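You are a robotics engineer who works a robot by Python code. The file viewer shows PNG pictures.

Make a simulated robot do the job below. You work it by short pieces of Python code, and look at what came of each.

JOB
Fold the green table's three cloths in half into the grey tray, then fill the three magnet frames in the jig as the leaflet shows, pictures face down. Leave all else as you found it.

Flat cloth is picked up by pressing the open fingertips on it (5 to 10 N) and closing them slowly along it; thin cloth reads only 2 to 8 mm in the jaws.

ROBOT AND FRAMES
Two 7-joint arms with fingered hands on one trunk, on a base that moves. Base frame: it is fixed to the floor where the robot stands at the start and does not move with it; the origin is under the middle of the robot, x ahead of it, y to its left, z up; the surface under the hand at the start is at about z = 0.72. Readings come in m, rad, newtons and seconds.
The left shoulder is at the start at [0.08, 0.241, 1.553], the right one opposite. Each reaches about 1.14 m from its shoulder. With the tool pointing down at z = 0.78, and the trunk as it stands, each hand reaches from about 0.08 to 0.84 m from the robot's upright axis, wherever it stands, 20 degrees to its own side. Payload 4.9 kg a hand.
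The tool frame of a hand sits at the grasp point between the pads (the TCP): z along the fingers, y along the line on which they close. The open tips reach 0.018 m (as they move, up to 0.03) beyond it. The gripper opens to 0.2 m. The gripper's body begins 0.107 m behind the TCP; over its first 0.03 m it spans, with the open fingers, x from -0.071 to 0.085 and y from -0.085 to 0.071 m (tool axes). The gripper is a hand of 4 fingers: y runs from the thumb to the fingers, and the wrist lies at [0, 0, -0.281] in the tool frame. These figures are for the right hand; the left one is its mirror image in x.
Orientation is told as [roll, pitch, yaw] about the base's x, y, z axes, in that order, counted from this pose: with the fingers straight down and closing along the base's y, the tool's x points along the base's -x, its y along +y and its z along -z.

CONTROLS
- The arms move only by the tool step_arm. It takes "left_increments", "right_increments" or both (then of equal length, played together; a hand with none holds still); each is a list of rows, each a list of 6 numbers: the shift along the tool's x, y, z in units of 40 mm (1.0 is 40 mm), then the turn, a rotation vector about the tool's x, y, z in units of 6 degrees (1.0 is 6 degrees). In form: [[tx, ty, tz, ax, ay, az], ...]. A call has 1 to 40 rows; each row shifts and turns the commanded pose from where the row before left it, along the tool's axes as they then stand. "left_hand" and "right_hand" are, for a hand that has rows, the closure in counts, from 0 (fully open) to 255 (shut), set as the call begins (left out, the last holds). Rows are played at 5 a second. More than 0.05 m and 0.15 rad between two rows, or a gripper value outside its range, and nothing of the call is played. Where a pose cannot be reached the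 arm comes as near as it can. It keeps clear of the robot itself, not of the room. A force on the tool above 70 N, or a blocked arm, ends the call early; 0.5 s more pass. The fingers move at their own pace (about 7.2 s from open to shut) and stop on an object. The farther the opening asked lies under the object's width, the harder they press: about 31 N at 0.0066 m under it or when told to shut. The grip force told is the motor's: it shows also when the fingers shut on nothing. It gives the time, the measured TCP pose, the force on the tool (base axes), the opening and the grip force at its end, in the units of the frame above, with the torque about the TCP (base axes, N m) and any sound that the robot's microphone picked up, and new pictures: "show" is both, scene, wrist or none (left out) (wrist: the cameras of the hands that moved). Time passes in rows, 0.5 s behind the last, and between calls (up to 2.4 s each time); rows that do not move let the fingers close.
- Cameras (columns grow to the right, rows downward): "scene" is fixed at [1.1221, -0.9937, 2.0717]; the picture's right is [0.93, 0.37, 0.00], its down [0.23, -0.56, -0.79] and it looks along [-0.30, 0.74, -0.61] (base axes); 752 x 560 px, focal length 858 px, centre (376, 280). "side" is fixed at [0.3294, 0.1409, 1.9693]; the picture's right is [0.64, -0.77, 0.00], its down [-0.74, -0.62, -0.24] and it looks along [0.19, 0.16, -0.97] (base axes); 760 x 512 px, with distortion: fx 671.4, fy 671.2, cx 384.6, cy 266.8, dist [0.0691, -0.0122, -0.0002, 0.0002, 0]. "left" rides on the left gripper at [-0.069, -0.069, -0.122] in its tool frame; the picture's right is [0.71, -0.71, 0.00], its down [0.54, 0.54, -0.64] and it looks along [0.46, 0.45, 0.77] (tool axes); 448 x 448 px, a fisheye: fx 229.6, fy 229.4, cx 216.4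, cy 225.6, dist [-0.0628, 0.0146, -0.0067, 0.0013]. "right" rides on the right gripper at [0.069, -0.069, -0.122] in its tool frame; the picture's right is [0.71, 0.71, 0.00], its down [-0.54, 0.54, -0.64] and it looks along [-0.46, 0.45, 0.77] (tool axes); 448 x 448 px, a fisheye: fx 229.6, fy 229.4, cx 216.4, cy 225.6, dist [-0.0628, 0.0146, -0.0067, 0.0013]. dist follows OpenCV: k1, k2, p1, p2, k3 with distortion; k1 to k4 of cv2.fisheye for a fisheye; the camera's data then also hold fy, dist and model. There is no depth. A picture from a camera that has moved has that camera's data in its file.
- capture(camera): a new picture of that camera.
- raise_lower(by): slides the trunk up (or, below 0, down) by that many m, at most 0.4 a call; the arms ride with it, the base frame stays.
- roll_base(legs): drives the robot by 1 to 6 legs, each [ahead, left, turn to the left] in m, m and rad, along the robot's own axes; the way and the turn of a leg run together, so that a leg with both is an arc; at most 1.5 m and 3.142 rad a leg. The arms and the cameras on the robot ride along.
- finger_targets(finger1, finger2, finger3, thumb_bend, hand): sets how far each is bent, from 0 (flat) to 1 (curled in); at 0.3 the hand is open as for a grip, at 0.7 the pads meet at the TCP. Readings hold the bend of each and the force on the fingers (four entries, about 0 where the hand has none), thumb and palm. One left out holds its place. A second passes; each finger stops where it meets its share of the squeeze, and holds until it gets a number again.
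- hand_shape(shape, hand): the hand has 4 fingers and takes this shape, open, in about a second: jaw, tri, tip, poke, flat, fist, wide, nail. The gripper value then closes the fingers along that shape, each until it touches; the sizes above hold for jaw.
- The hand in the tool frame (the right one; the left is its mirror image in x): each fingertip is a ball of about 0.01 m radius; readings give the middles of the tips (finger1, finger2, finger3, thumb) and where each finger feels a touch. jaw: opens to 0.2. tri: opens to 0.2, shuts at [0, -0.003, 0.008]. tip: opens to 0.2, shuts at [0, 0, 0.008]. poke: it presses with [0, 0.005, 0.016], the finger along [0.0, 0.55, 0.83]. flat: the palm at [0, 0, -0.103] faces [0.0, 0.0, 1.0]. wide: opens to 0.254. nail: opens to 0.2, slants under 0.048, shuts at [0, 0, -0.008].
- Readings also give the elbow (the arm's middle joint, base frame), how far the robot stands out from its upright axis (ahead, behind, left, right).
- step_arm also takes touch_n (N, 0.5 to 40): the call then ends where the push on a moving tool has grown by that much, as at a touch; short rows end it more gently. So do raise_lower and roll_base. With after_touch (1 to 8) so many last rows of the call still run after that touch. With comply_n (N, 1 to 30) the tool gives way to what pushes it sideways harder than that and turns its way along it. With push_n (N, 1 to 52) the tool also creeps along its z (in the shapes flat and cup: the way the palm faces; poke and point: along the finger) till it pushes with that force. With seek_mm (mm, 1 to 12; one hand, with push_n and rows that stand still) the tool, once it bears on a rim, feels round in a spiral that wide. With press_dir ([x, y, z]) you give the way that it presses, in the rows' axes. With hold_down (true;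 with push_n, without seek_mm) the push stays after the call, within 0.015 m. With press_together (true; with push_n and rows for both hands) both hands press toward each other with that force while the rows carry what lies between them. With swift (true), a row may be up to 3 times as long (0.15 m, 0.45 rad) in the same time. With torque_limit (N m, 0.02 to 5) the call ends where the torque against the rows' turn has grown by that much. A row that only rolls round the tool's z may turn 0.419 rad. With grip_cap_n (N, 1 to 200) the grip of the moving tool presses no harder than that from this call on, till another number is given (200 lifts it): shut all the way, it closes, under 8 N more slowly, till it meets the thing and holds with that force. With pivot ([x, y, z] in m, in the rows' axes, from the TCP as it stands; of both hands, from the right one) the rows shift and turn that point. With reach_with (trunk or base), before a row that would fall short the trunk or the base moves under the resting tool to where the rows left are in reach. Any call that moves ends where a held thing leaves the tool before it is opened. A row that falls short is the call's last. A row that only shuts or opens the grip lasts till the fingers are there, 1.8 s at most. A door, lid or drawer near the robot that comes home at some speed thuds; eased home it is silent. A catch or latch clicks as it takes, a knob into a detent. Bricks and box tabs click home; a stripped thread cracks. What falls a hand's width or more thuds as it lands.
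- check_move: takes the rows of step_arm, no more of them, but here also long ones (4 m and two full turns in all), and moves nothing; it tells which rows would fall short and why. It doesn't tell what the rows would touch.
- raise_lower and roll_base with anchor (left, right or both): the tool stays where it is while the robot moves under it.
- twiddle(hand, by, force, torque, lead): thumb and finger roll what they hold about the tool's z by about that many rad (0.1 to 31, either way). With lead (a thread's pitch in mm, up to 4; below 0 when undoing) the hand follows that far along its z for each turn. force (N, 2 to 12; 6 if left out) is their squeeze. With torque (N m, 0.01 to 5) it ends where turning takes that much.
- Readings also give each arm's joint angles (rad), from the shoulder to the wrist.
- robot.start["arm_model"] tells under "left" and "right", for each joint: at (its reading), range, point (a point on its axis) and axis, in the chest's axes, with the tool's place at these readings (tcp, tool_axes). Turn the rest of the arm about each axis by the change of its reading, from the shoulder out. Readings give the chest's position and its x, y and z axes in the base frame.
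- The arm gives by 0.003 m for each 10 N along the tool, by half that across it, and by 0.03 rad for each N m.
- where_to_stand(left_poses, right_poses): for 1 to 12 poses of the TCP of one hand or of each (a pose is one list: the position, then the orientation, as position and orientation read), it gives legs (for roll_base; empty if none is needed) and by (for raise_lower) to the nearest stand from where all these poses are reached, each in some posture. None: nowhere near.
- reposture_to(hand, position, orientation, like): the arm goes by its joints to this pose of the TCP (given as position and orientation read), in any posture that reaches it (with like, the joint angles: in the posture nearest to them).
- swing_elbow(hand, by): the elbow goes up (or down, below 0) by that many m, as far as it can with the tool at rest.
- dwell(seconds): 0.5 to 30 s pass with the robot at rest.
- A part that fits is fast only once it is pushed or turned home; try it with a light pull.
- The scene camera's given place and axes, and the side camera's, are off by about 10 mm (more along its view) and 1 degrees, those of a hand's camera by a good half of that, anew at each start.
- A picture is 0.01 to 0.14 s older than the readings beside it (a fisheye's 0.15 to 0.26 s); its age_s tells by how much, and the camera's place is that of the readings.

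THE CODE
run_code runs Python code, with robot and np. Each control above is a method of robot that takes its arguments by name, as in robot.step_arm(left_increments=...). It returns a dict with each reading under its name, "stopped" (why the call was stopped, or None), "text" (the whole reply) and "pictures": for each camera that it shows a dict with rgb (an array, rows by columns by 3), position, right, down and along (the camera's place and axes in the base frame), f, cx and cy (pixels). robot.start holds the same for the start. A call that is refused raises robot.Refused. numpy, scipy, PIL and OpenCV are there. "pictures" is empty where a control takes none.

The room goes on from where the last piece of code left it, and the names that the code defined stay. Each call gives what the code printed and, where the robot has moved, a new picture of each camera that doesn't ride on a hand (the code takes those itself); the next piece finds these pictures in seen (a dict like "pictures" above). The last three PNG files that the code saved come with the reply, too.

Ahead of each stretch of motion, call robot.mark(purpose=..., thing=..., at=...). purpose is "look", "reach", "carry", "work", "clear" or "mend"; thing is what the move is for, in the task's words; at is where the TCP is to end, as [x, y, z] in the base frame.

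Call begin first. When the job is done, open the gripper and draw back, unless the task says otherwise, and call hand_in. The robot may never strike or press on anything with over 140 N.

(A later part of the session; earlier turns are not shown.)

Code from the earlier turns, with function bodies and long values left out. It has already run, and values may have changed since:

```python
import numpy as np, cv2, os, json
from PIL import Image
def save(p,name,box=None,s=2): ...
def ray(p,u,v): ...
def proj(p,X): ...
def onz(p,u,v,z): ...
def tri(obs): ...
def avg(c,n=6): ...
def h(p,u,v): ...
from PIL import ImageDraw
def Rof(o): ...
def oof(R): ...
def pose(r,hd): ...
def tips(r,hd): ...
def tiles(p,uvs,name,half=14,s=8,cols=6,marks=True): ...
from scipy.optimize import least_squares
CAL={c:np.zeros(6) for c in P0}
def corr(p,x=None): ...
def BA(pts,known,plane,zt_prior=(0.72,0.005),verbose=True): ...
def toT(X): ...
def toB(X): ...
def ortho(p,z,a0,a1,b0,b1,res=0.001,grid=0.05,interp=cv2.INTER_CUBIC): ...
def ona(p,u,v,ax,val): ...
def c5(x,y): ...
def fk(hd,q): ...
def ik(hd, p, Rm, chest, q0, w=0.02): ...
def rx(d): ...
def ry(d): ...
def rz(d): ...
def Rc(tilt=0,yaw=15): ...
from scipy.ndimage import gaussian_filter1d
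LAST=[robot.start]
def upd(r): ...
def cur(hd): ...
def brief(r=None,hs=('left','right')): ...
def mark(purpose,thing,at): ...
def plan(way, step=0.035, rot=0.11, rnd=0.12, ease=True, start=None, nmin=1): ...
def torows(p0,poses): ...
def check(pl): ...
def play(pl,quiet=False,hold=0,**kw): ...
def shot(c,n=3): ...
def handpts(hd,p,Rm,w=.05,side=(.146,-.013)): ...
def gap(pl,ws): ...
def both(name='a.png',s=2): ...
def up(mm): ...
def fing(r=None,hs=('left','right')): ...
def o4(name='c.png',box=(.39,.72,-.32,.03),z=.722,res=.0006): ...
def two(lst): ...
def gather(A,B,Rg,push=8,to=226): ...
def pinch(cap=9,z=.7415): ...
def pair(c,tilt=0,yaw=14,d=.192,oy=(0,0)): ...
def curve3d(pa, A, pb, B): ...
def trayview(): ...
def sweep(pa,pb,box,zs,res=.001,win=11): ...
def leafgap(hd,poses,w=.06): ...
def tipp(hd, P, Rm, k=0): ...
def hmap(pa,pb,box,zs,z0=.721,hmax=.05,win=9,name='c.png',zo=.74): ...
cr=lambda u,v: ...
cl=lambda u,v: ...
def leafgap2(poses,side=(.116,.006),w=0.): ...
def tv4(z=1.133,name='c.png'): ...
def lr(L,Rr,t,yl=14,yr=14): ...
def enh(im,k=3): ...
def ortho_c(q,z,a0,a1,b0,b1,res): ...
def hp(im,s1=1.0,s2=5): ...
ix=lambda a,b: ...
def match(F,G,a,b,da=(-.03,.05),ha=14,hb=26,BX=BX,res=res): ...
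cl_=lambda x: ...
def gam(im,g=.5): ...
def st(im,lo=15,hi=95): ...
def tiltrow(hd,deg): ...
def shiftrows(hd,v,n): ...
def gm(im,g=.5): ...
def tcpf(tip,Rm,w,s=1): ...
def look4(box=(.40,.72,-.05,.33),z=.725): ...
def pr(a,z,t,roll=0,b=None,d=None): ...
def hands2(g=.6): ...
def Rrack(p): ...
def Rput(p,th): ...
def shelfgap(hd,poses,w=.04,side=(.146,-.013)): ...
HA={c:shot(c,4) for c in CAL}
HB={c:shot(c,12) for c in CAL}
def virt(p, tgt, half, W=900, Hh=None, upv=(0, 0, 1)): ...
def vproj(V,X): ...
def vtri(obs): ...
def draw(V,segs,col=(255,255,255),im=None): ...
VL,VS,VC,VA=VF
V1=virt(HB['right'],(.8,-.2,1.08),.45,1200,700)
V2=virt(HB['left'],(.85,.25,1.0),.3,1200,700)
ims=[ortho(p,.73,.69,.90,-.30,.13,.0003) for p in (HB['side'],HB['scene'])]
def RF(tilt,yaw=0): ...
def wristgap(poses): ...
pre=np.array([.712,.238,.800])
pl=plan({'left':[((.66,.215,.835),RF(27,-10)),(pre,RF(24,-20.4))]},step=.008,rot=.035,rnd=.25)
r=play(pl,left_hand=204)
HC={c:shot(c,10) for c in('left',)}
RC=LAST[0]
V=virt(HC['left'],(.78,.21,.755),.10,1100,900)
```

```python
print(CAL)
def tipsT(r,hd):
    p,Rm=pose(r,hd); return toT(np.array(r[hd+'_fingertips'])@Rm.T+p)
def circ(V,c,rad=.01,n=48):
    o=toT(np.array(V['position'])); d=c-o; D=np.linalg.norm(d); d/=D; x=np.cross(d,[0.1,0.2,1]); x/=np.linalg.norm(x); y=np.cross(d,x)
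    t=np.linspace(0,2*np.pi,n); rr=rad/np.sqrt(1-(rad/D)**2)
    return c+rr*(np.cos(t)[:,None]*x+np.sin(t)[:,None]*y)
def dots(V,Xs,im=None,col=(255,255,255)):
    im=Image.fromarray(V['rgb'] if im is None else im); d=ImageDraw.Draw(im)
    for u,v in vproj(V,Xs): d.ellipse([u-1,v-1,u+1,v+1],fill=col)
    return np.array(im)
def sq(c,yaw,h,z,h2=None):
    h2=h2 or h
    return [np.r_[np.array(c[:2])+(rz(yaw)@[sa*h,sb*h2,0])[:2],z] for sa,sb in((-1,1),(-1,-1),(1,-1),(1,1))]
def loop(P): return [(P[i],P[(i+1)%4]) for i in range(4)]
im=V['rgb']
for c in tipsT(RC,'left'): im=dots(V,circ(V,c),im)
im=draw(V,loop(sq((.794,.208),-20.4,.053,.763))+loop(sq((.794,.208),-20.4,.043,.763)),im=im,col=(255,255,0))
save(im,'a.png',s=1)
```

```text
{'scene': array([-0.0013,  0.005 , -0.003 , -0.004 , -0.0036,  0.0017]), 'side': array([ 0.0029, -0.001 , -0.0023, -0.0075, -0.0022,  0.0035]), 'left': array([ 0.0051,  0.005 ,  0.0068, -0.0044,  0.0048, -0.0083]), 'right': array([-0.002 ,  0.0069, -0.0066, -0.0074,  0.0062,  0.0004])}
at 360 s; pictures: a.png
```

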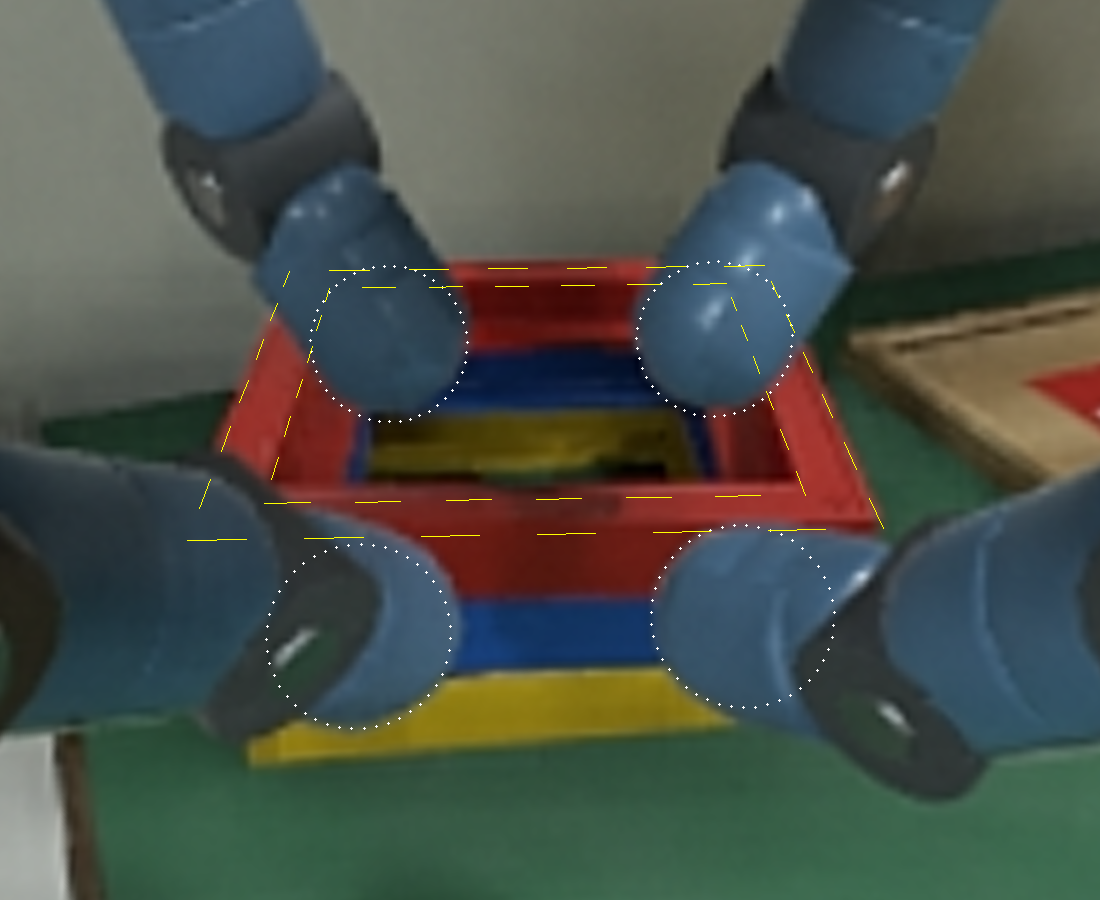

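```python
from scipy.ndimage import map_coordinates
def P2(p,X,x=None): return proj(corr(p,x) if p['name']!='virt' else p,toB(np.atleast_2d(np.array(X,float))))
def edgeobs(p,A,B,t0=0.08,t1=.92,n=14,rng=3.0,x=None,minc=12,side=2.0):
    ts=np.linspace(t0,t1,n); A=np.array(A,float);B=np.array(B,float)
    X=A+ts[:,None]*(B-A); u=P2(p,X,x); u2=P2(p,X+(B-A)*.01,x); tg=u2-u; tg/=np.linalg.norm(tg,axis=1)[:,None]; nr=np.c_[-tg[:,1],tg[:,0]]
    s=np.arange(-rng-side,rng+side+.01,.2); im=p['rgb'].astype(float); out=[]
    for i in range(n):
        pr_=0
        for o in(-1,0,1):
            q=u[i]+s[:,None]*nr[i]+o*tg[i]
            pr_=pr_+np.stack([map_coordinates(im[...,k],[q[:,1],q[:,0]],order=1,mode='nearest') for k in range(3)],1)/3
        g=np.linalg.norm(gaussian_filter1d(pr_,3,axis=0,order=1),axis=1)*5
        m=np.abs(s)<=rng; j=np.argmax(g*m*(1-.25*(s/rng)**2))
        if abs(s[j])>=rng-.15 or g[j]*2<minc: continue
        while 0<j<len(s)-1 and max(g[j-1],g[j+1])>g[j]: j+=1 if g[j+1]>g[j-1] else -1
        if abs(s[j])>=rng: continue
        dj=.5*(g[j-1]-g[j+1])/(g[j-1]-2*g[j]+g[j+1]-1e-9)
        out.append((ts[i],u[i]+(s[j]+.2*dj)*nr[i],nr[i]))
    return out
def efit(model,x0,sig,views,iters=3,rng=(3,2.2,1.6),verbose=True,cam=None):
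    # model(x)->dict name:(A,B) ; views: list of (pic,[(name,t0,t1),...]); cam(x,pic)->camera correction or None
    x0=np.array(x0,float); x=x0.copy(); sig=np.array(sig,float); cam=cam or (lambda x,p:None)
    for it in range(iters):
        M=model(x); obs=[]
        for p,es in views:
            o=[]
            for nm,t0,t1 in es:
                for t,u,nr in edgeobs(p,*M[nm],t0,t1,n=max(4,int((t1-t0)*16)),rng=rng[min(it,len(rng)-1)],x=cam(x,p)): o.append((nm,t,u,nr))
            if o: obs.append((p,o))
        def res(x):
            M=model(x); out=[]
            for p,o in obs:
                X=np.array([M[nm][0]+t*(M[nm][1]-M[nm][0]) for nm,t,_,_ in o])
                out.append(((P2(p,X,cam(x,p))-np.array([k[2] for k in o]))*np.array([k[3] for k in o])).sum(1))
            return np.r_[np.concatenate(out),(x-x0)/sig*.6]
        s=least_squares(res,x,loss='soft_l1',f_scale=.4,x_scale=sig); x=s.x
    if verbose:
        k=0
        for p,o in obs:
            d={}
            for nm,*_ in o: d.setdefault(nm,[]).append(s.fun[k]); k+=1
            print(' ',p['name'],{n:(len(v),round(float(np.median(v)),2),round(float(np.std(v)),2)) for n,v in d.items()})
    return x
def box_edges(pre,c,yaw,h,z,h2=None):
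    P=sq(c,yaw,h,z,h2); return {pre+k:(P[i],P[(i+1)%4]) for i,k in enumerate('NRFL')}   # N: left->right, R: near->far, F: right->left, L: far->near
def stack(x):
    h,hr,t,z0=x[9:13]; M={}
    for i,k in enumerate('rby'):
        c=x[3*i:3*i+2]; yw=x[3*i+2]; zt=z0+(3-i)*t
        M.update(box_edges(k+'t',c,yw,h,zt)); M.update(box_edges(k+'b',c,yw,h,zt-t)); M.update(box_edges(k+'i',c,yw,hr,zt))
    return M
x0=[.795,.208,-23,.794,.207,-21,.793,.206,-18,.053,.043,.0143,.721]
vw=[(HC['left'],[('rtF',.3,.7),('rtL',.35,.65),('rtR',.05,.6),('rbN',.38,.65),('ybN',.03,.75),('riN',.15,.85),('riL',.55,.9),('riR',.05,.4),('bbN',.38,.65)]),
    (HB['left'],[('rtF',.05,.3),('rtL',.4,.9),('rbN',.05,.95),('rbR',.05,.9),('ybN',.6,.95),('ybR',.05,.9),('bbN',.6,.95),('riN',.1,.9),('riR',.1,.9),('riL',.1,.9)]),
    (HA['left'],[('rtF',.05,.95),('rtL',.05,.95),('rbN',.05,.95),('rbR',.05,.9),('ybN',.05,.95),('ybR',.05,.6),('bbN',.05,.95),('riN',.1,.9),('riR',.1,.9),('riL',.1,.9),('riF',.1,.9)]),
    (HB['side'],[('rtL',.62,.95),('ybN',.05,.95),('ybR',.05,.6),('riN',.1,.9)]),
    (HB['scene'],[('rtN',.05,.95),('rtL',.62,.95),('ybR',.05,.6),('rbR',.05,.6),('bbR',.05,.6),('riR',.1,.6)])]
xs=efit(stack,x0,[.005,.005,4]*3+[.002,.002,.001,.001],vw[:3]); print(xs.round(4))
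xs2=efit(stack,xs,[.005,.005,4]*3+[.002,.002,.001,.001],vw); print(xs2.round(4))
M=stack(xs)
Vs=[virt(p,(.785,.21,.75),.09,700) for p,_ in vw[:4]]
ims=[draw(v,[M[k+e] for k in('rt','ri') for e in 'NRFL']+[M[k+e] for k in('rb','bb','yb') for e in 'NR']) for v in Vs]
Image.fromarray(np.vstack([np.hstack(ims[:2]),np.hstack(ims[2:])])).save('a.png')
```

```text
left {'rtF': (6, -0.07, 0.25), 'rtL': (4, 0.15, 0.09), 'rtR': (8, 0.11, 0.11), 'rbN': (3, 0.77, 0.23), 'ybN': (11, 0.35, 0.24), 'riN': (11, 0.64, 0.58), 'riL': (5, -0.35, 0.13), 'riR': (5, -0.16, 0.16), 'bbN': (4, 0.62, 0.21)}
  left {'rtF': (4, 0.4, 0.11), 'rtL': (7, 0.37, 0.39), 'rbN': (14, -0.16, 0.17), 'rbR': (13, -0.34, 0.13), 'ybN': (5, -0.38, 0.15), 'ybR': (13, -0.17, 0.27), 'bbN': (5, -0.19, 0.05), 'riN': (12, -0.08, 0.12), 'riR': (12, 0.03, 0.33), 'riL': (12, 0.42, 0.07)}
  left {'rtF': (14, 0.13, 0.28), 'rtL': (14, -0.17, 0.14), 'rbN': (14, 0.02, 0.15), 'rbR': (9, 0.47, 0.77), 'ybN': (14, -0.27, 0.16), 'ybR': (8, 0.17, 0.15), 'bbN': (14, -0.08, 0.13), 'riN': (12, -0.07, 0.13), 'riR': (12, 0.13, 0.1), 'riL': (12, -0.29, 0.08), 'riF': (11, 0.11, 0.09)}
[  0.7925   0.2084 -21.4675   0.7919   0.2076 -18.7653   0.7915   0.2076 -16.068    0.0531   0.042    0.0142   0.723 ]
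  left {'rtF': (6, -0.14, 0.27), 'rtL': (4, 0.06, 0.11), 'rtR': (8, 0.22, 0.1), 'rbN': (3, 0.95, 0.23), 'ybN': (11, 0.4, 0.21), 'riN': (11, 0.72, 0.58), 'riL': (5, -0.58, 0.12), 'riR': (5, -0.08, 0.17), 'bbN': (4, 0.75, 0.27)}
  left {'rtF': (4, 0.36, 0.11), 'rtL': (7, 0.28, 0.41), 'rbN': (14, -0.08, 0.15), 'rbR': (13, -0.27, 0.11), 'ybN': (5, -0.36, 0.14), 'ybR': (13, 0.11, 0.26), 'bbN': (5, -0.15, 0.06), 'riN': (12, 0.01, 0.11), 'riR': (12, 0.12, 0.34), 'riL': (12, 0.36, 0.08)}
  left {'rtF': (14, 0.07, 0.26), 'rtL': (14, -0.22, 0.16), 'rbN': (14, 0.09, 0.12), 'rbR': (10, 0.05, 0.89), 'ybN': (14, -0.26, 0.13), 'ybR': (8, 0.38, 0.17), 'bbN': (14, -0.08, 0.15), 'riN': (12, -0.01, 0.11), 'riR': (12, 0.17, 0.12), 'riL': (12, -0.32, 0.07), 'riF': (12, 0.03, 0.13)}
  side {'rtL': (5, 0.78, 0.13), 'ybN': (14, -0.02, 0.09), 'ybR': (6, -0.66, 0.09), 'riN': (12, -0.03, 0.05)}
  scene {'rtN': (14, -0.36, 0.17), 'rtL': (5, 0.74, 0.13), 'ybR': (8, -1.11, 0.09), 'rbR': (8, -0.81, 0.18), 'bbR': (8, -0.01, 0.12), 'riR': (8, -0.47, 0.11)}
[  0.7924   0.2083 -21.3084   0.7913   0.2056 -18.7968   0.7914   0.2072 -15.9198   0.0531   0.042    0.0142   0.7229]
at 360 s; pictures: a.png
```

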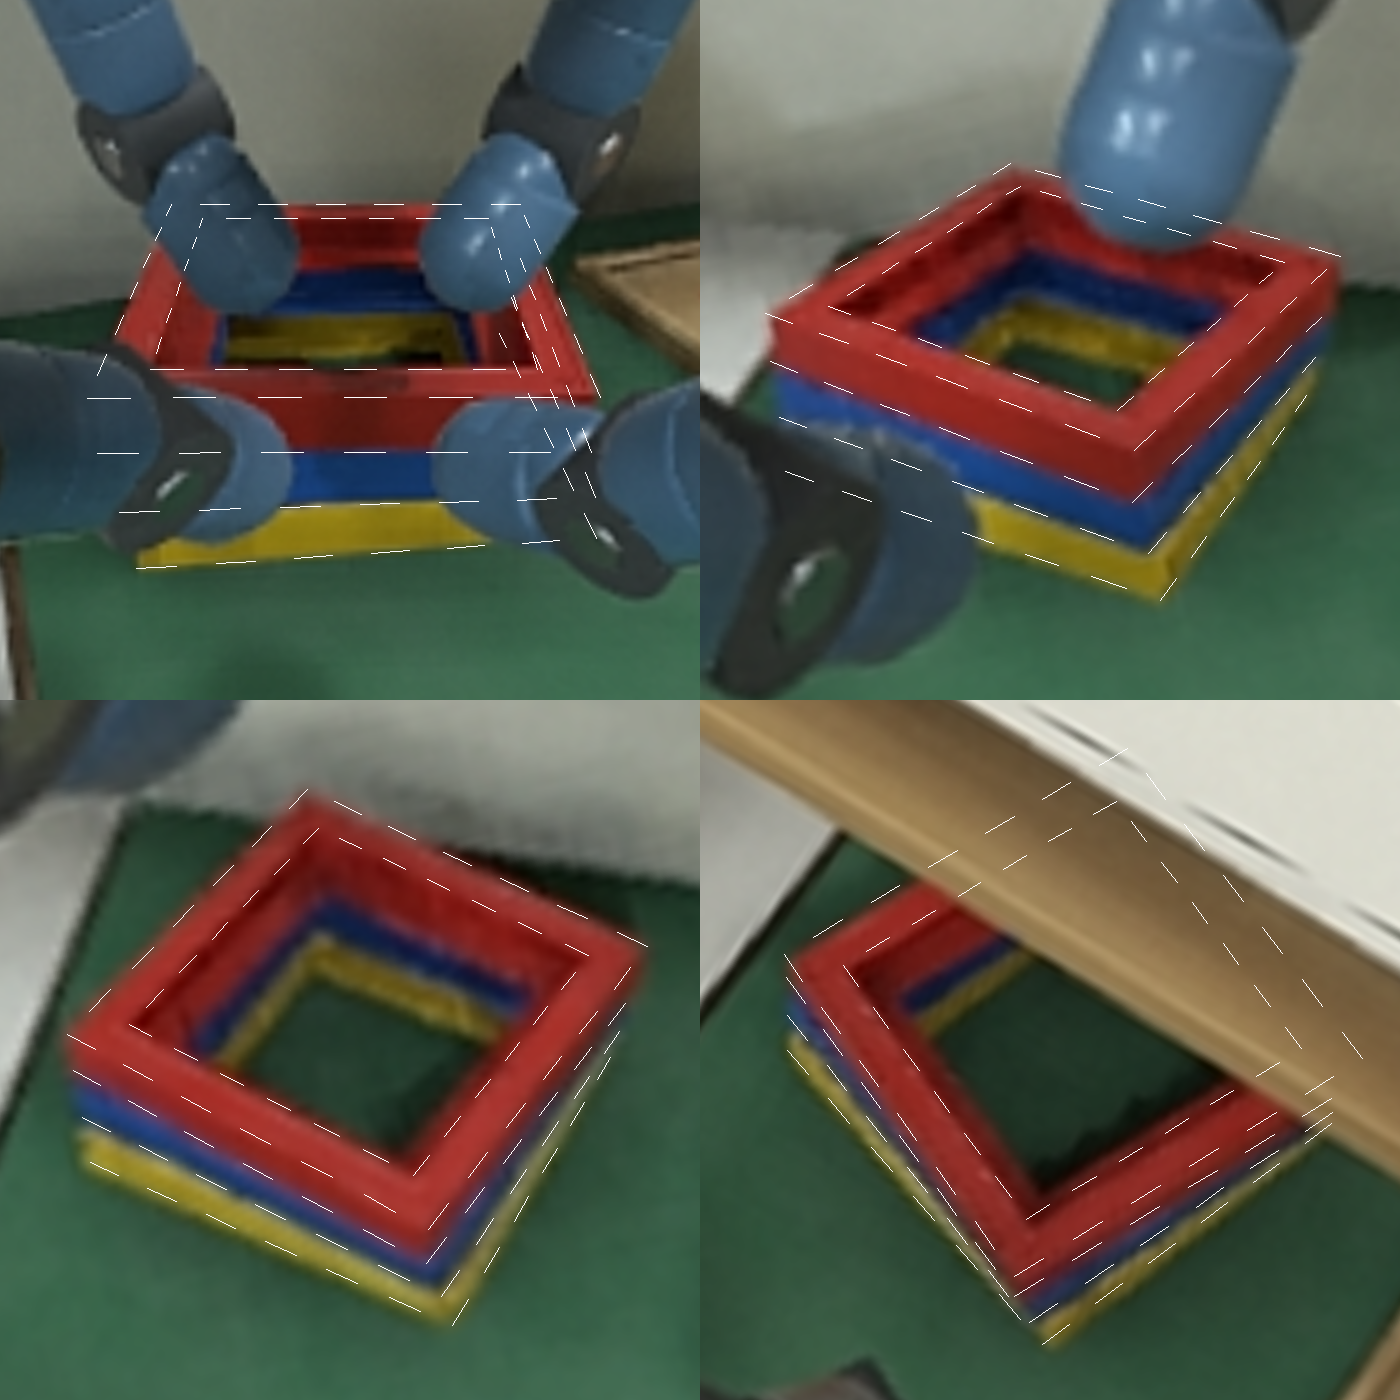

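```python
def tips4(p,Rm,rho): return np.array([p+Rm@np.array(t) for t in([rho,0,.008],[0,rho,.008],[-rho,0,.008],[0,-rho,.008])])
def gframe(c,yaw,ztop,tilt,dz=0,da=0):
    Rm=RF(tilt,yaw); m=np.r_[np.array(c)+(rz(yaw)@[-.0477+da,0,0])[:2],ztop-.0015-.0155*np.sin(np.radians(tilt))+dz]
    return m-Rm[:,2]*.008,Rm
cR,ywR=xs[:2],xs[2]
g0=gframe(cR,ywR,.7650,18,.017,-.004); g1=gframe(cR,ywR,.7650,10)
pl=plan({'left':[g0,g1]},step=[.008,.005],rot=.035,rnd=.08)
print(g0[0],g1[0],wristgap(pl['left'][1]))
for p_,R_ in pl['left'][1]:
    T_=tips4(p_,R_,.03); loc=(T_[:,:2]-cR)@rz(ywR)[:2,:2]
    print(np.c_[loc[:,0],T_[:,2]][[1,3]].round(4).ravel())
check(pl)
```

```text
[0.7421 0.2282 0.7833] [0.7469 0.2263 0.7687] [0.034 0.027 0.019 0.013 0.01  0.009 0.01  0.011 0.013 0.014]
[-0.0598  0.7996 -0.0995  0.7831]
[-0.0539  0.796  -0.0937  0.7802]
[-0.047   0.7918 -0.087   0.7768]
[-0.0401  0.7875 -0.0803  0.7734]
[-0.0339  0.7833 -0.0742  0.77  ]
[-0.0306  0.7789 -0.0713  0.7669]
[-0.0294  0.7745 -0.0705  0.7638]
[-0.0282  0.77   -0.0697  0.7609]
[-0.0273  0.7663 -0.0689  0.7583]
[-0.0268  0.7645 -0.0686  0.7571]
CHECK 10 every row is in reach
left fingertips at the last pose, as now bent (base frame): [[0.441, 0.611, 0.757], [0.481, 0.622, 0.765], [0.468, 0.662, 0.764], [0.429, 0.651, 0.757]]
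at 360 s; pictures: scene, side
```

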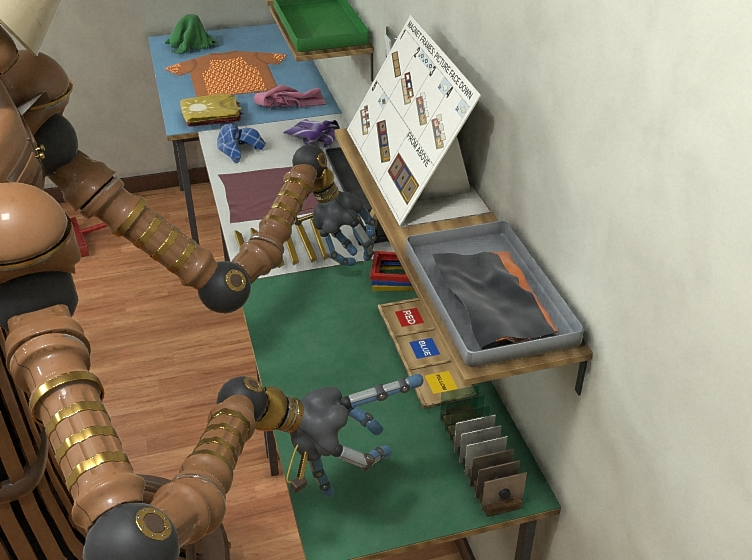

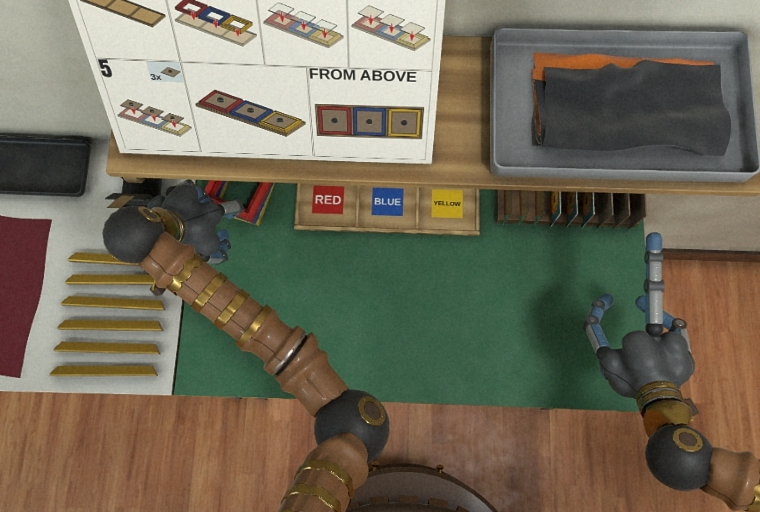

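```python
g0=gframe(cR,ywR,.7650,20,.011,-.004); g1=gframe(cR,ywR,.7650,10,-.0005)
pl=plan({'left':[g0,g1]},step=[.009,.005],rot=.04,rnd=.08); print(wristgap(pl['left'][1]))
mark('reach','red frame',g1[0])
r=play(pl); fing(r,['left'])
HD1=shot('left',6); RD1=LAST[0]
V=virt(HD1,(.78,.21,.755),.085,1000,800); M=stack(xs)
im=draw(V,[M[k+e] for k in('rt','ri') for e in 'NRFL']+[M['rbN']],col=(255,255,0))
for c in tipsT(RD1,'left'): im=dots(V,circ(V,c),im)
save(im,'a.png',s=1); print(tipsT(RD1,'left'))
```

```text
[0.035 0.031 0.026 0.023 0.021 0.019 0.016 0.015 0.014 0.014 0.014]
t 362.3 stopped: None
  left p [0.7477 0.2271 0.7684] z [ 0.166 -0.071 -0.984] y [ 0.389 -0.912  0.132] F [1.  0.3 2.7] w 0.041 g 0.0 elb [ 0.38 -0.02  1.  ] q [-0.43  0.85  1.19  1.42 -0.61 -1.68 -1.91]
  >> left joints allow a turn about the tool's z of: [1.396, -5.236]
   left ff [0.0, 0.0, 0.0, 0.0, 0.0, 0.0] tips [[-0.0288, 0.0002, 0.0072], [-0.0006, 0.0298, 0.0079], [0.0289, -0.0001, 0.0081], [0.0, -0.0307, 0.008]]
[[0.7229 0.2147 0.7578]
 [0.7601 0.1991 0.7645]
 [0.7752 0.2383 0.764 ]
 [0.7371 0.2545 0.7565]]
at 362 s; pictures: scene, side, a.png
```

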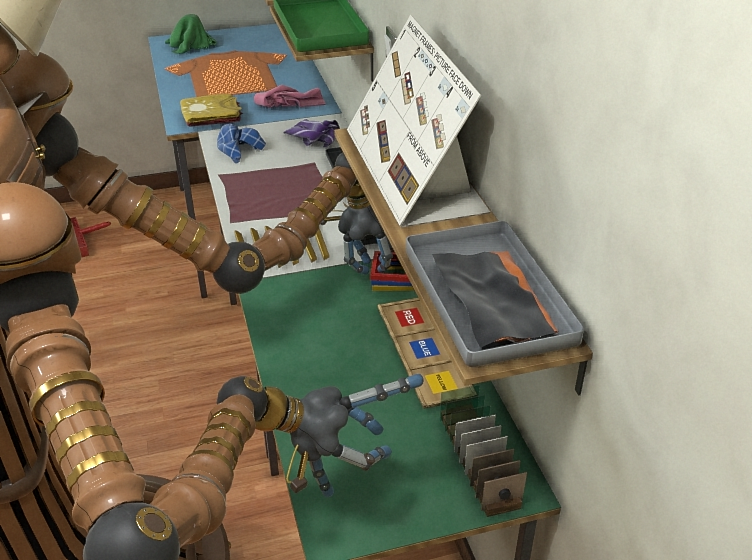

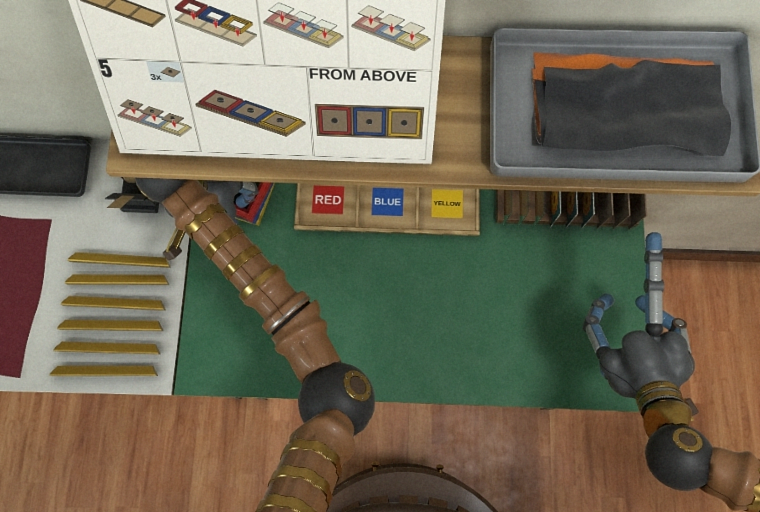

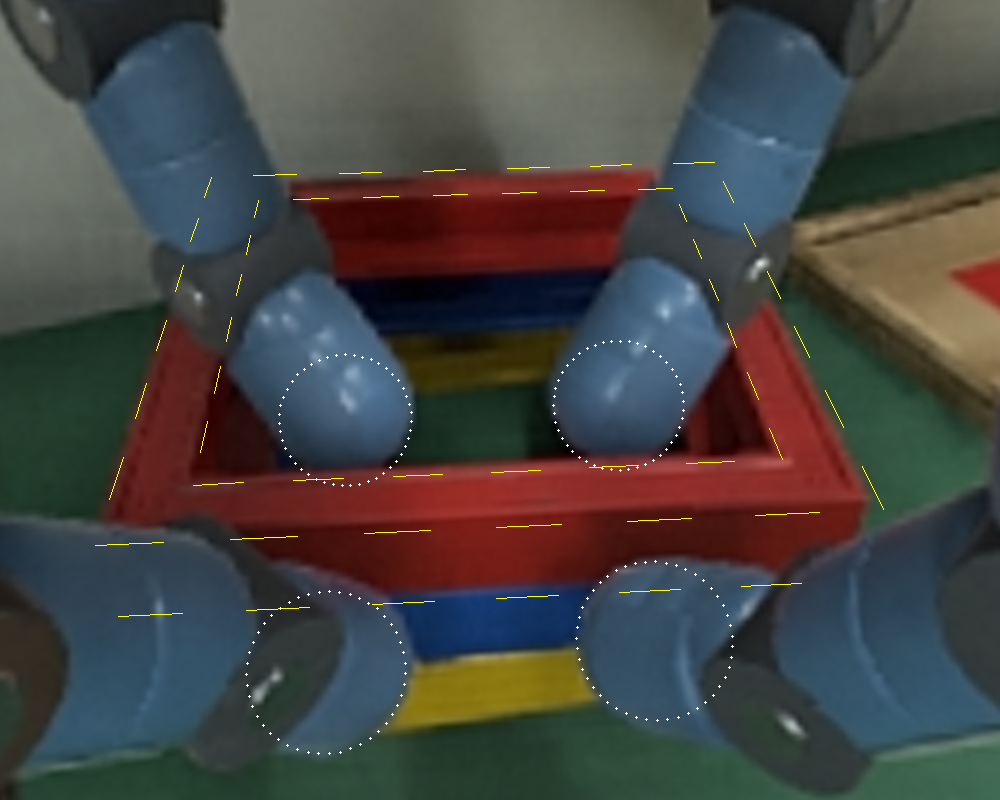

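```python
def labels(x):   # a,b(blue),pitch,yaw,z,ha,hb
    M={}
    for i,k in enumerate('rby'):
        c=np.array(x[:2])+(rz(x[3])@[0,(1-i)*x[2],0])[:2]; M.update(box_edges('L'+k,c,x[3],x[5],x[4],x[6]))
    return M
def tipsegs(p,r,hd,tag,arcs):
    q=corr(p); Vq=dict(position=q['position']); M={}; es=[]; T_=tipsT(r,hd); pt,Rm=pose(r,hd); 
    for i,c in enumerate(T_):
        C=circ(Vq,c,.01,49)[:-1]; fd=toT(Rm@np.r_[-np.array(r[hd+'_fingertips'][i][:2])/np.linalg.norm(r[hd+'_fingertips'][i][:2])*.75,.66])
        o=toT(np.array(q['position'])); d=(c-o)/np.linalg.norm(c-o); fd=fd-d*(fd@d); fd/=np.linalg.norm(fd)
        for j in range(0,48,2):
            e=(C[j]-c)/np.linalg.norm(C[j]-c)
            if e@fd>arcs[i]:
                tg=np.cross(d,e)*.0005; nm=f'{tag}{i}_{j}'; M[nm]=(C[j]-tg,C[j]+tg); es.append((nm,.4,.6))
    return M,es
MT1,ET1=tipsegs(HC['left'],RC,'left','tc',[.5]*4)
def model(x):
    M=stack(x[:13]); M.update(labels(x[13:20])); M.update(MT1); return M
lab=lambda k,es='NRFL':[('L'+k+e,.1,.9) for e in es]
vw=[(HC['left'],[('rtF',.3,.7),('rtL',.35,.65),('rtR',.05,.6),('rbN',.38,.65),('ybN',.03,.75),('riN',.15,.4),('riN',.65,.85),('riL',.55,.9),('riR',.05,.4),('bbN',.38,.65)]+ET1),
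    (HB['left'],[('rtF',.05,.3),('rtL',.4,.9),('rbN',.05,.95),('rbR',.05,.9),('ybN',.6,.95),('ybR',.05,.9),('bbN',.6,.95),('riN',.1,.9),('riR',.1,.9),('riL',.1,.9)]+lab('r')+lab('b')),
    (HA['left'],[('rtF',.05,.95),('rtL',.05,.95),('rbN',.05,.95),('ybN',.05,.95),('ybR',.05,.6),('bbN',.05,.95),('riN',.1,.9),('riR',.1,.9),('riL',.1,.9),('riF',.1,.9)]+lab('r')+lab('b')+lab('y')),
    (HD1,[('rtF',.2,.8),('rtL',.55,.9),('rtR',.05,.4),('rbN',.42,.6),('ybN',.42,.6),('riN',.05,.15),('riN',.42,.58),('riL',.7,.95),('riR',.05,.3),('bbN',.42,.6)]),
    (HB['side'],lab('r')+lab('b')+lab('y')+[('rtL',.62,.95),('ybN',.05,.95),('ybR',.05,.6),('riN',.1,.9)]),
    (HB['scene'],lab('r')+lab('b')+lab('y','NL')+[('rtL',.62,.95),('ybR',.05,.6),('rbR',.05,.6),('riR',.1,.6)])]
xs_=xs.copy(); xs_[12]=.7215; xs_[0]+=.001
x0=np.r_[xs_,.782,-.077,.115,0,.7255,.028,.03,CAL['left'],CAL['side'],CAL['scene']]
sig=np.r_[[.005,.005,4]*3,.002,.002,.001,.0005,.005,.005,.002,1,.002,.002,.002,[.003]*3,[.006]*3,[.004]*3,[.004]*3,[.004]*3,[.004]*3]
cam=lambda x,p:{'left':x[20:26],'side':x[26:32],'scene':x[32:38]}[p['name']]
import io,contextlib
with contextlib.redirect_stdout(io.StringIO()) as f_: xb=efit(model,x0,sig,vw,iters=4,rng=(3.5,2.5,2,1.6),cam=cam)
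import re
print(re.sub(r"'tc\d_\d+': \(\d+, (\S+), \S+\)",r"\1",f_.getvalue()))
print(xb[:13].round(4)); print(xb[13:20].round(4)); print((xb[20:]-x0[20:]).round(4))
```

```text
left {'rtF': (6, -0.26, 0.37), 'rtL': (4, 0.17, 0.1), 'rtR': (8, -0.69, 0.1), 'rbN': (4, 0.17, 0.6), 'ybN': (11, -0.02, 0.15), 'riN': (8, -0.01, 0.13), 'riL': (5, -0.1, 0.12), 'riR': (5, -0.67, 0.27), 'bbN': (4, -0.12, 0.17), 0.98, 0.87, -0.09, -0.86, -1.03, -1.42, -0.03, -0.25, -0.52, -0.24, 0.19, 0.35, 0.67, 1.02, -0.72, -0.97, -1.32, -1.29, 0.96, -0.28, -0.14, 0.22, 0.33, 0.55, 0.49, 0.87, 0.69, 0.52, 0.29}
  left {'rtF': (4, -0.04, 0.12), 'rtL': (8, 0.06, 0.15), 'rbN': (14, -0.05, 0.12), 'rbR': (13, -0.2, 0.14), 'ybN': (5, -0.11, 0.09), 'ybR': (13, -0.06, 0.26), 'bbN': (5, -0.02, 0.02), 'riN': (12, 0.1, 0.12), 'riR': (12, 0.24, 0.32), 'riL': (12, 0.18, 0.07), 'LrN': (12, -0.09, 0.06), 'LrR': (11, -0.05, 0.06), 'LrF': (12, 0.1, 0.07), 'LrL': (12, 0.2, 0.12), 'LbN': (12, -0.06, 0.03), 'LbR': (12, -0.3, 0.06), 'LbF': (12, -0.03, 0.03), 'LbL': (10, 0.12, 0.06)}
  left {'rtF': (14, 0.02, 0.24), 'rtL': (14, -0.03, 0.13), 'rbN': (14, 0.09, 0.11), 'ybN': (14, 0.01, 0.06), 'ybR': (8, 0.03, 0.19), 'bbN': (14, 0.0, 0.11), 'riN': (12, 0.02, 0.1), 'riR': (12, 0.01, 0.1), 'riL': (12, -0.05, 0.08), 'riF': (12, 0.04, 0.14), 'LrN': (12, 0.04, 0.06), 'LrR': (12, 0.16, 0.13), 'LrF': (12, -0.01, 0.06), 'LrL': (8, -0.18, 0.04), 'LbN': (12, 0.05, 0.03), 'LbR': (12, 0.05, 0.06), 'LbF': (12, -0.06, 0.03), 'LbL': (12, -0.12, 0.63), 'LyN': (12, 0.1, 0.06), 'LyR': (12, 0.41, 0.43), 'LyF': (12, 0.09, 0.07), 'LyL': (12, 0.05, 0.5)}
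  left {'rtF': (9, 0.9, 0.1), 'rtL': (5, -0.94, 0.22), 'rtR': (5, 0.38, 0.08), 'rbN': (4, 0.24, 0.07), 'ybN': (4, 0.0, 0.14), 'riN': (8, 0.07, 0.23), 'riL': (4, -1.26, 1.24), 'riR': (4, 0.33, 0.22), 'bbN': (3, 0.18, 0.21)}
  side {'LrN': (12, 0.0, 0.07), 'LrR': (12, -0.04, 0.09), 'LrF': (12, -0.12, 0.1), 'LrL': (12, -0.13, 0.07), 'LbN': (12, 0.07, 0.1), 'LbR': (12, -0.08, 0.06), 'LbF': (12, 0.0, 0.08), 'LbL': (12, -0.14, 0.07), 'LyN': (12, -0.19, 0.12), 'LyR': (11, -0.1, 0.04), 'LyF': (12, -0.07, 0.07), 'LyL': (11, -0.07, 0.04), 'rtL': (5, 0.35, 0.19), 'ybN': (14, 0.09, 0.15), 'ybR': (8, 0.03, 0.09), 'riN': (12, -0.11, 0.06)}
  scene {'LrN': (12, 0.01, 0.06), 'LrR': (12, 0.21, 0.53), 'LrF': (12, 0.1, 0.03), 'LrL': (12, 0.09, 0.62), 'LbN': (12, 0.08, 0.05), 'LbR': (12, 0.01, 0.09), 'LbF': (12, 0.05, 0.02), 'LbL': (12, 0.06, 0.54), 'LyN': (12, 0.02, 0.07), 'LyL': (10, 0.01, 0.06), 'rtL': (5, 0.15, 0.12), 'ybR': (8, -0.13, 0.07), 'rbR': (8, 0.03, 0.19), 'riR': (8, 0.31, 0.11)}

[  0.7948   0.2082 -21.4448   0.7941   0.207  -18.6759   0.7937   0.2077 -15.6255   0.0534   0.0425   0.0146   0.7204]
[ 0.7845 -0.0783  0.1164  0.0146  0.7266  0.0284  0.03  ]
[ 0.0016 -0.0018 -0.0019 -0.0052 -0.0053 -0.0014  0.0008 -0.0017  0.0002 -0.0002 -0.0012  0.0006 -0.0002  0.0005 -0.0006  0.0007  0.001   0.0001]
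at 362 s; pictures: none, as the robot has not moved
```

```python
CAL['left']=xb[20:26].copy(); CAL['side']=xb[26:32].copy(); CAL['scene']=xb[32:38].copy()
xs=xb[:13].copy(); XL=xb[13:20].copy()
g1=gframe(xs[:2],xs[2],.7642,10,-.0005,-.0003); print(g1[0])
r=play(plan({'left':[g1]},nmin=1,ease=False),hold=5,left_hand=255,grip_cap_n=20); fing(r,['left']); print(tipsT(r,'left'))
print([l for l in r['text'].split('\n') if l.startswith('left') and ('touch' in l or 'bend' in l)])
HD2=shot('left',6); RD2=LAST[0]
V=virt(HD2,(.78,.21,.755),.085,1000,800); M=stack(xs)
im=draw(V,[M[k+e] for k in('rt','ri') for e in 'NRFL']+[M['rbN']],col=(255,255,0))
for c in tipsT(RD2,'left'): im=dots(V,circ(V,c),im)
save(im,'a.png',s=1)
```

```text
[0.7488 0.2263 0.7674]
t 364.0 stopped: None
  left p [0.7479 0.2257 0.7673] z [ 0.163 -0.059 -0.985] y [ 0.389 -0.913  0.119] F [1.  0.8 2.6] w 0.027 g 9.5 elb [ 0.38 -0.02  1.  ] q [-0.43  0.84  1.18  1.42 -0.62 -1.67 -1.9 ]
  >> left joints allow a turn about the tool's z of: [1.396, -5.236]
   left ff [3.6, 4.8, 4.7, 0.0, 4.6, 0.0] tips [[-0.0192, -0.0017, 0.0054], [0.0018, 0.0225, 0.0073], [0.0231, 0.0025, 0.0066], [-0.0002, -0.0196, 0.0073]]
[[0.7307 0.2192 0.7594]
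 [0.7595 0.2054 0.763 ]
 [0.7709 0.2323 0.764 ]
 [0.7413 0.2431 0.7578]]
['left_bend: [0.67, 0.65, 0.65, 0.65]', 'left_touch: [[-0.0137, 0.004, 0.0077], [-0.0033, 0.0187, 0.0165], [0.0205, -0.0023, 0.0165], [0.0055, -0.0154, 0.0084]]']
at 364 s; pictures: scene, side, a.png
```

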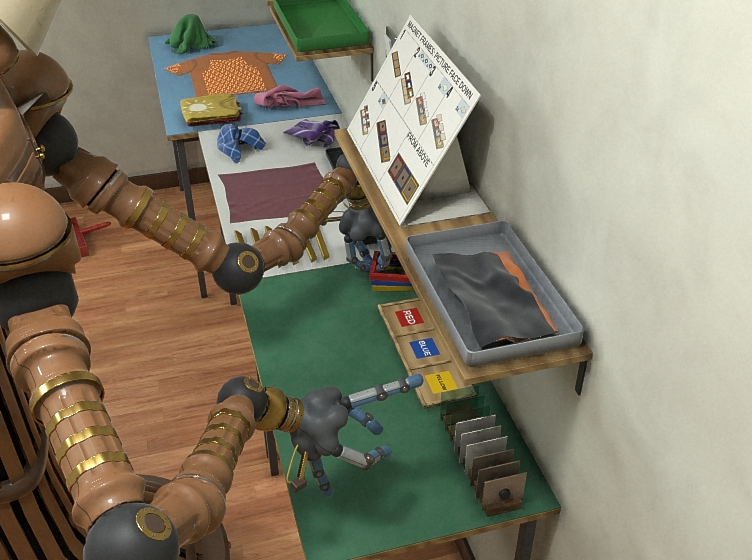

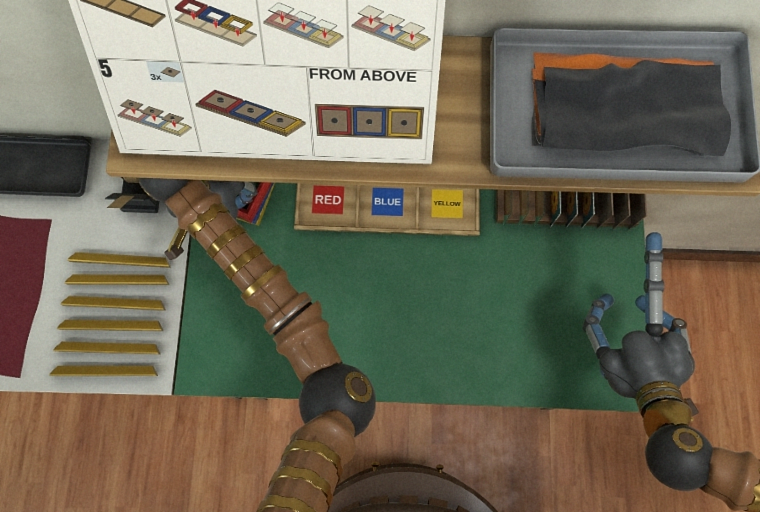

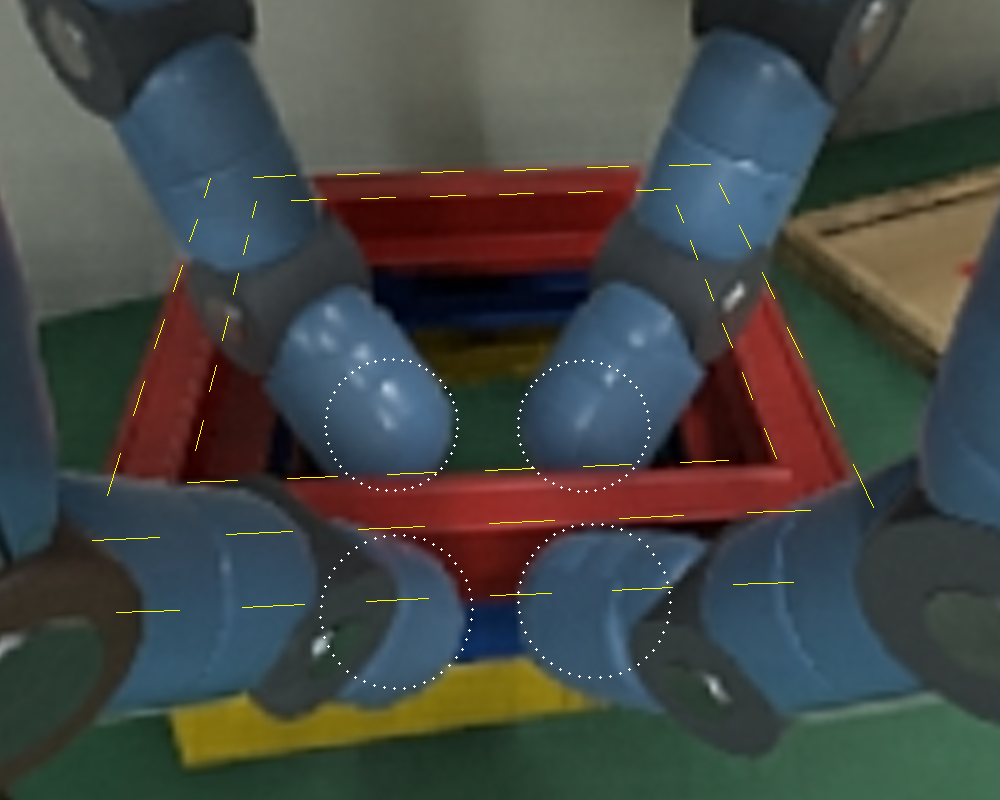

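```python
p_,R_=cur('left')
tgt=(p_+[-.002,0,.006],RF(14,xs[2]))
mark('carry','red frame',(.7365,.038,.745))
r=play(plan({'left':[tgt]},step=.002,rot=.03,ease=False),hold=1); fing(r,['left']); print(tipsT(r,'left'),r['left_touch'])
HD3=shot('left',6); RD3=LAST[0]
V=virt(HD3,(.78,.21,.755),.085,1000,800)
im=draw(V,[M[k+e] for k in('rt','ri') for e in 'NRFL']+[M['rbN']],col=(255,255,0))
save(im,'a.png',s=1)
save(virt(shot('scene',6),(.78,.21,.755),.09,900,700),'b.png',s=1)
```

```text
t 365.5 stopped: None
  left p [0.7464 0.226  0.7733] z [ 0.221 -0.089 -0.971] y [ 0.38  -0.909  0.17 ] F [ 2.8 -0.6  0.6] w 0.0268 g 20.4 elb [ 0.37 -0.02  1.  ] q [-0.45  0.83  1.21  1.48 -0.56 -1.68 -1.93]
  >> left joints allow a turn about the tool's z of: [1.396, -5.411]
   left ff [13.5, 14.7, 14.7, 0.0, 14.2, 0.1] tips [[-0.0162, -0.0021, 0.0052], [0.0026, 0.0214, 0.0073], [0.0207, 0.0023, 0.0059], [0.0002, -0.0181, 0.0055]]
[[0.7322 0.2208 0.7652]
 [0.7584 0.2069 0.7703]
 [0.7671 0.2318 0.7714]
 [0.7409 0.242  0.7649]] [[-0.0118, 0.0031, 0.0058], [-0.0029, 0.0179, 0.0166], [0.0196, -0.0021, 0.0165], [0.0045, -0.0125, 0.0079]]
at 365 s; pictures: scene, side, a.png, b.png
```

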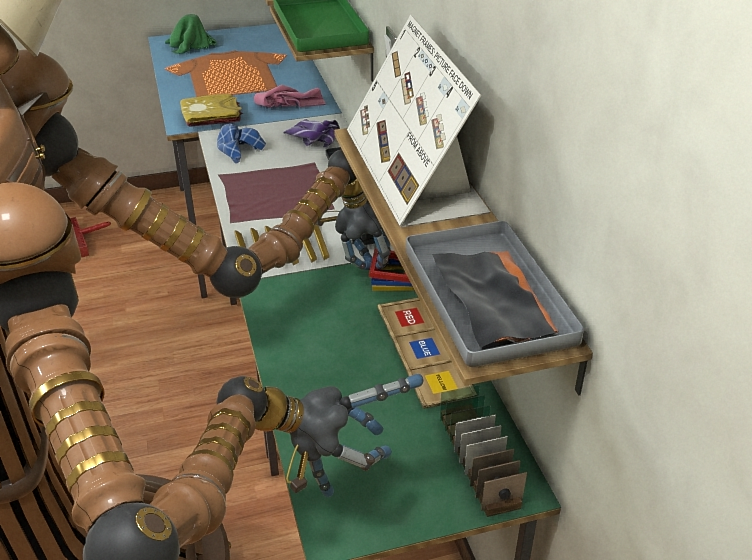

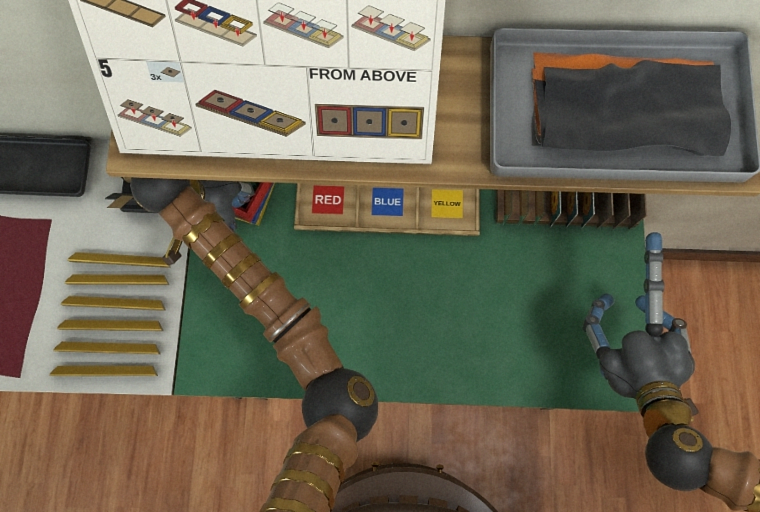

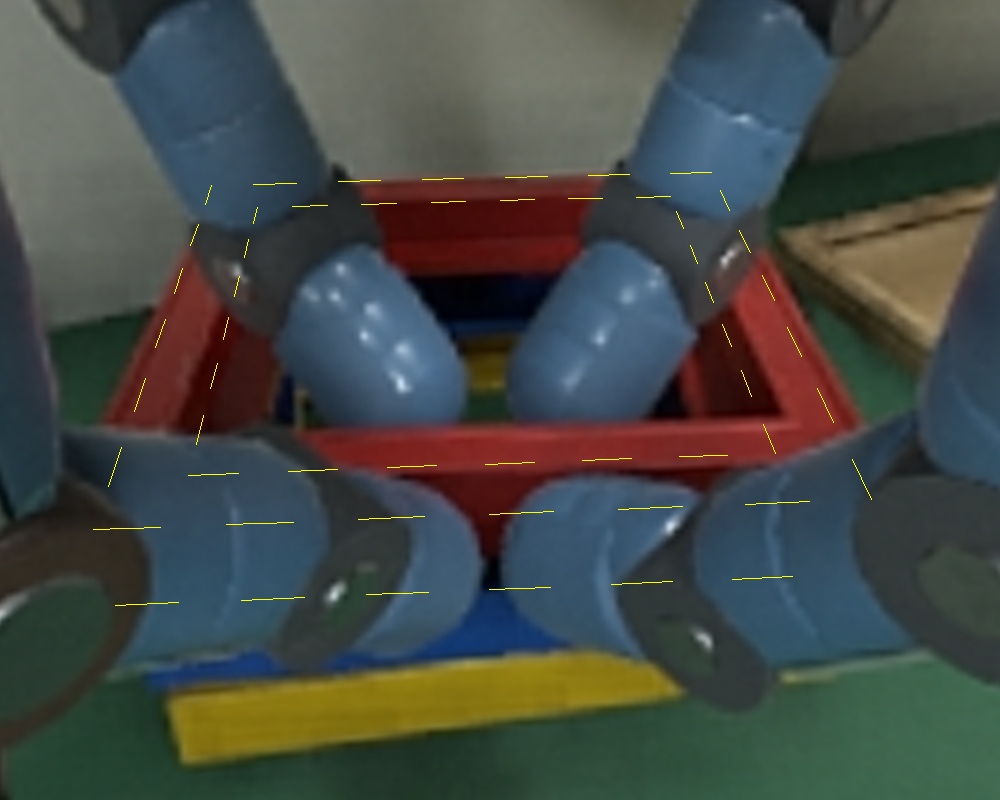

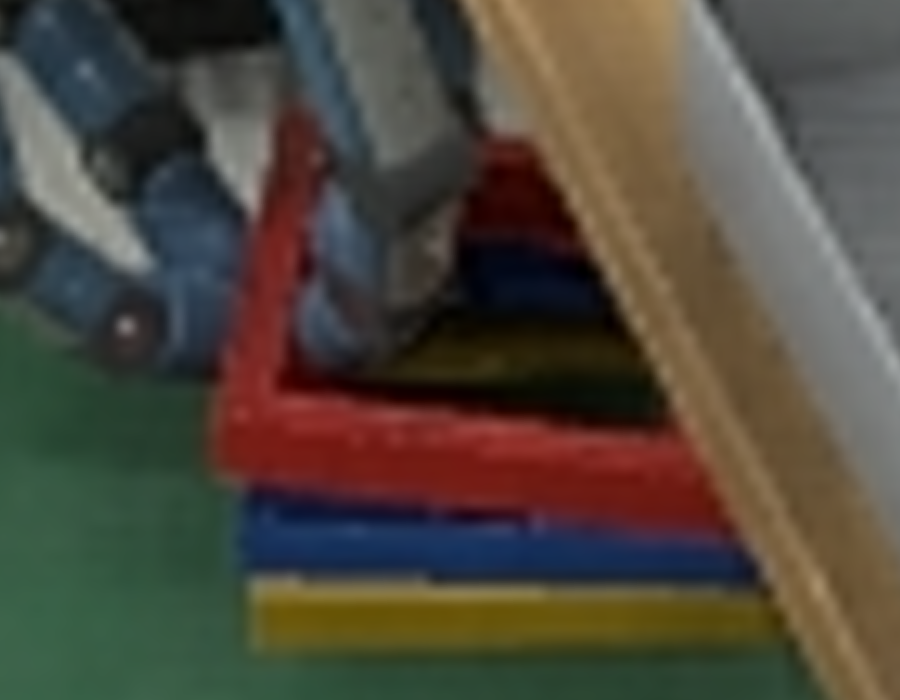

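```python
def fmodel(Rm,c,pre='f',h=.0534,hr=.0425,t=.0143):
    # frame with its top-face centre c and axes Rm
    M={}
    for k,hh,z in(('t',h,0),('i',hr,0),('b',h,-t),('w',.0345,-t+.003)):
        for nm,(A,B) in box_edges(pre+k,(0,0),0,hh,z).items(): M[nm]=(Rm@A+c,Rm@B+c)
    return M
def fpose(x): return rz(x[3])@ry(x[4])@rx(x[5]),np.array(x[:3])
EH=[('ftF',.33,.68),('ftL',.35,.8),('ftR',.15,.6),('fiN',.25,.95),('fiL',.6,.95),('fiR',.05,.4),('fiF',.35,.65),('ftN',.45,.6)]
S3=shot('scene',6)
xf=efit(lambda x:fmodel(*fpose(x)),[.792,.209,.768,-21.5,5,0],[.004,.004,.004,3,4,3],[(HD3,EH),(S3,[('fbR',.05,.65),('ftN',.03,.25),('fiR',.1,.6)])],iters=4,rng=(4,3,2,1.6)); print(xf.round(4))
p_,R_=cur('left')
tgt=(p_+[-.003,0.001,.006],RF(22,xs[2]))
print(wristgap([tgt]))
r=play(plan({'left':[tgt]},step=.002,rot=.035,ease=False),hold=1); fing(r,['left']); print(r['left_touch'])
HD4=shot('left',6); RD4=LAST[0]; S4=shot('scene',6)
V=virt(HD4,(.78,.21,.765),.085,1000,800)
save(draw(V,[fmodel(*fpose(xf))[k+e] for k in('ft','fi') for e in 'NRFL'],col=(255,255,0)),'a.png',s=1)
save(virt(S4,(.78,.21,.755),.09,900,700),'b.png',s=1)
```

```text
left {'ftF': (5, -0.16, 0.23), 'ftL': (7, 0.02, 0.31), 'ftR': (7, 0.01, 0.12), 'fiN': (11, 0.07, 0.24), 'fiL': (5, -0.51, 0.07), 'fiR': (5, -0.07, 0.05), 'fiF': (4, 0.09, 0.15), 'ftN': (3, -0.17, 0.17)}
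  scene {'fbR': (9, -0.57, 0.17), 'ftN': (4, 0.05, 0.17), 'fiR': (8, -0.08, 0.1)}
[  0.7927   0.2083   0.7693 -22.7499   4.5169   0.3163]
[0.025]
t 367.9 stopped: None
  left p [0.7441 0.226  0.7786] z [ 0.345 -0.136 -0.929] y [ 0.354 -0.897  0.263] F [ 1.8  0.  -0.1] w 0.0261 g 20.5 elb [ 0.36 -0.03  0.98] q [-0.5   0.8   1.29  1.59 -0.42 -1.65 -1.99]
  >> left joints allow a turn about the tool's z of: [1.396, -5.76]
   left ff [21.3, 20.6, 21.2, 0.0, 20.5, 0.0] tips [[-0.0128, -0.0025, 0.0032], [0.0041, 0.0201, 0.006], [0.0198, 0.0049, 0.0064], [-0.0002, -0.0147, 0.0036]]
[[-0.009, 0.0035, 0.0066], [-0.0012, 0.0176, 0.0166], [0.0174, -0.0002, 0.0167], [0.0041, -0.0114, 0.0065]]
at 368 s; pictures: scene, side, a.png, b.png
```

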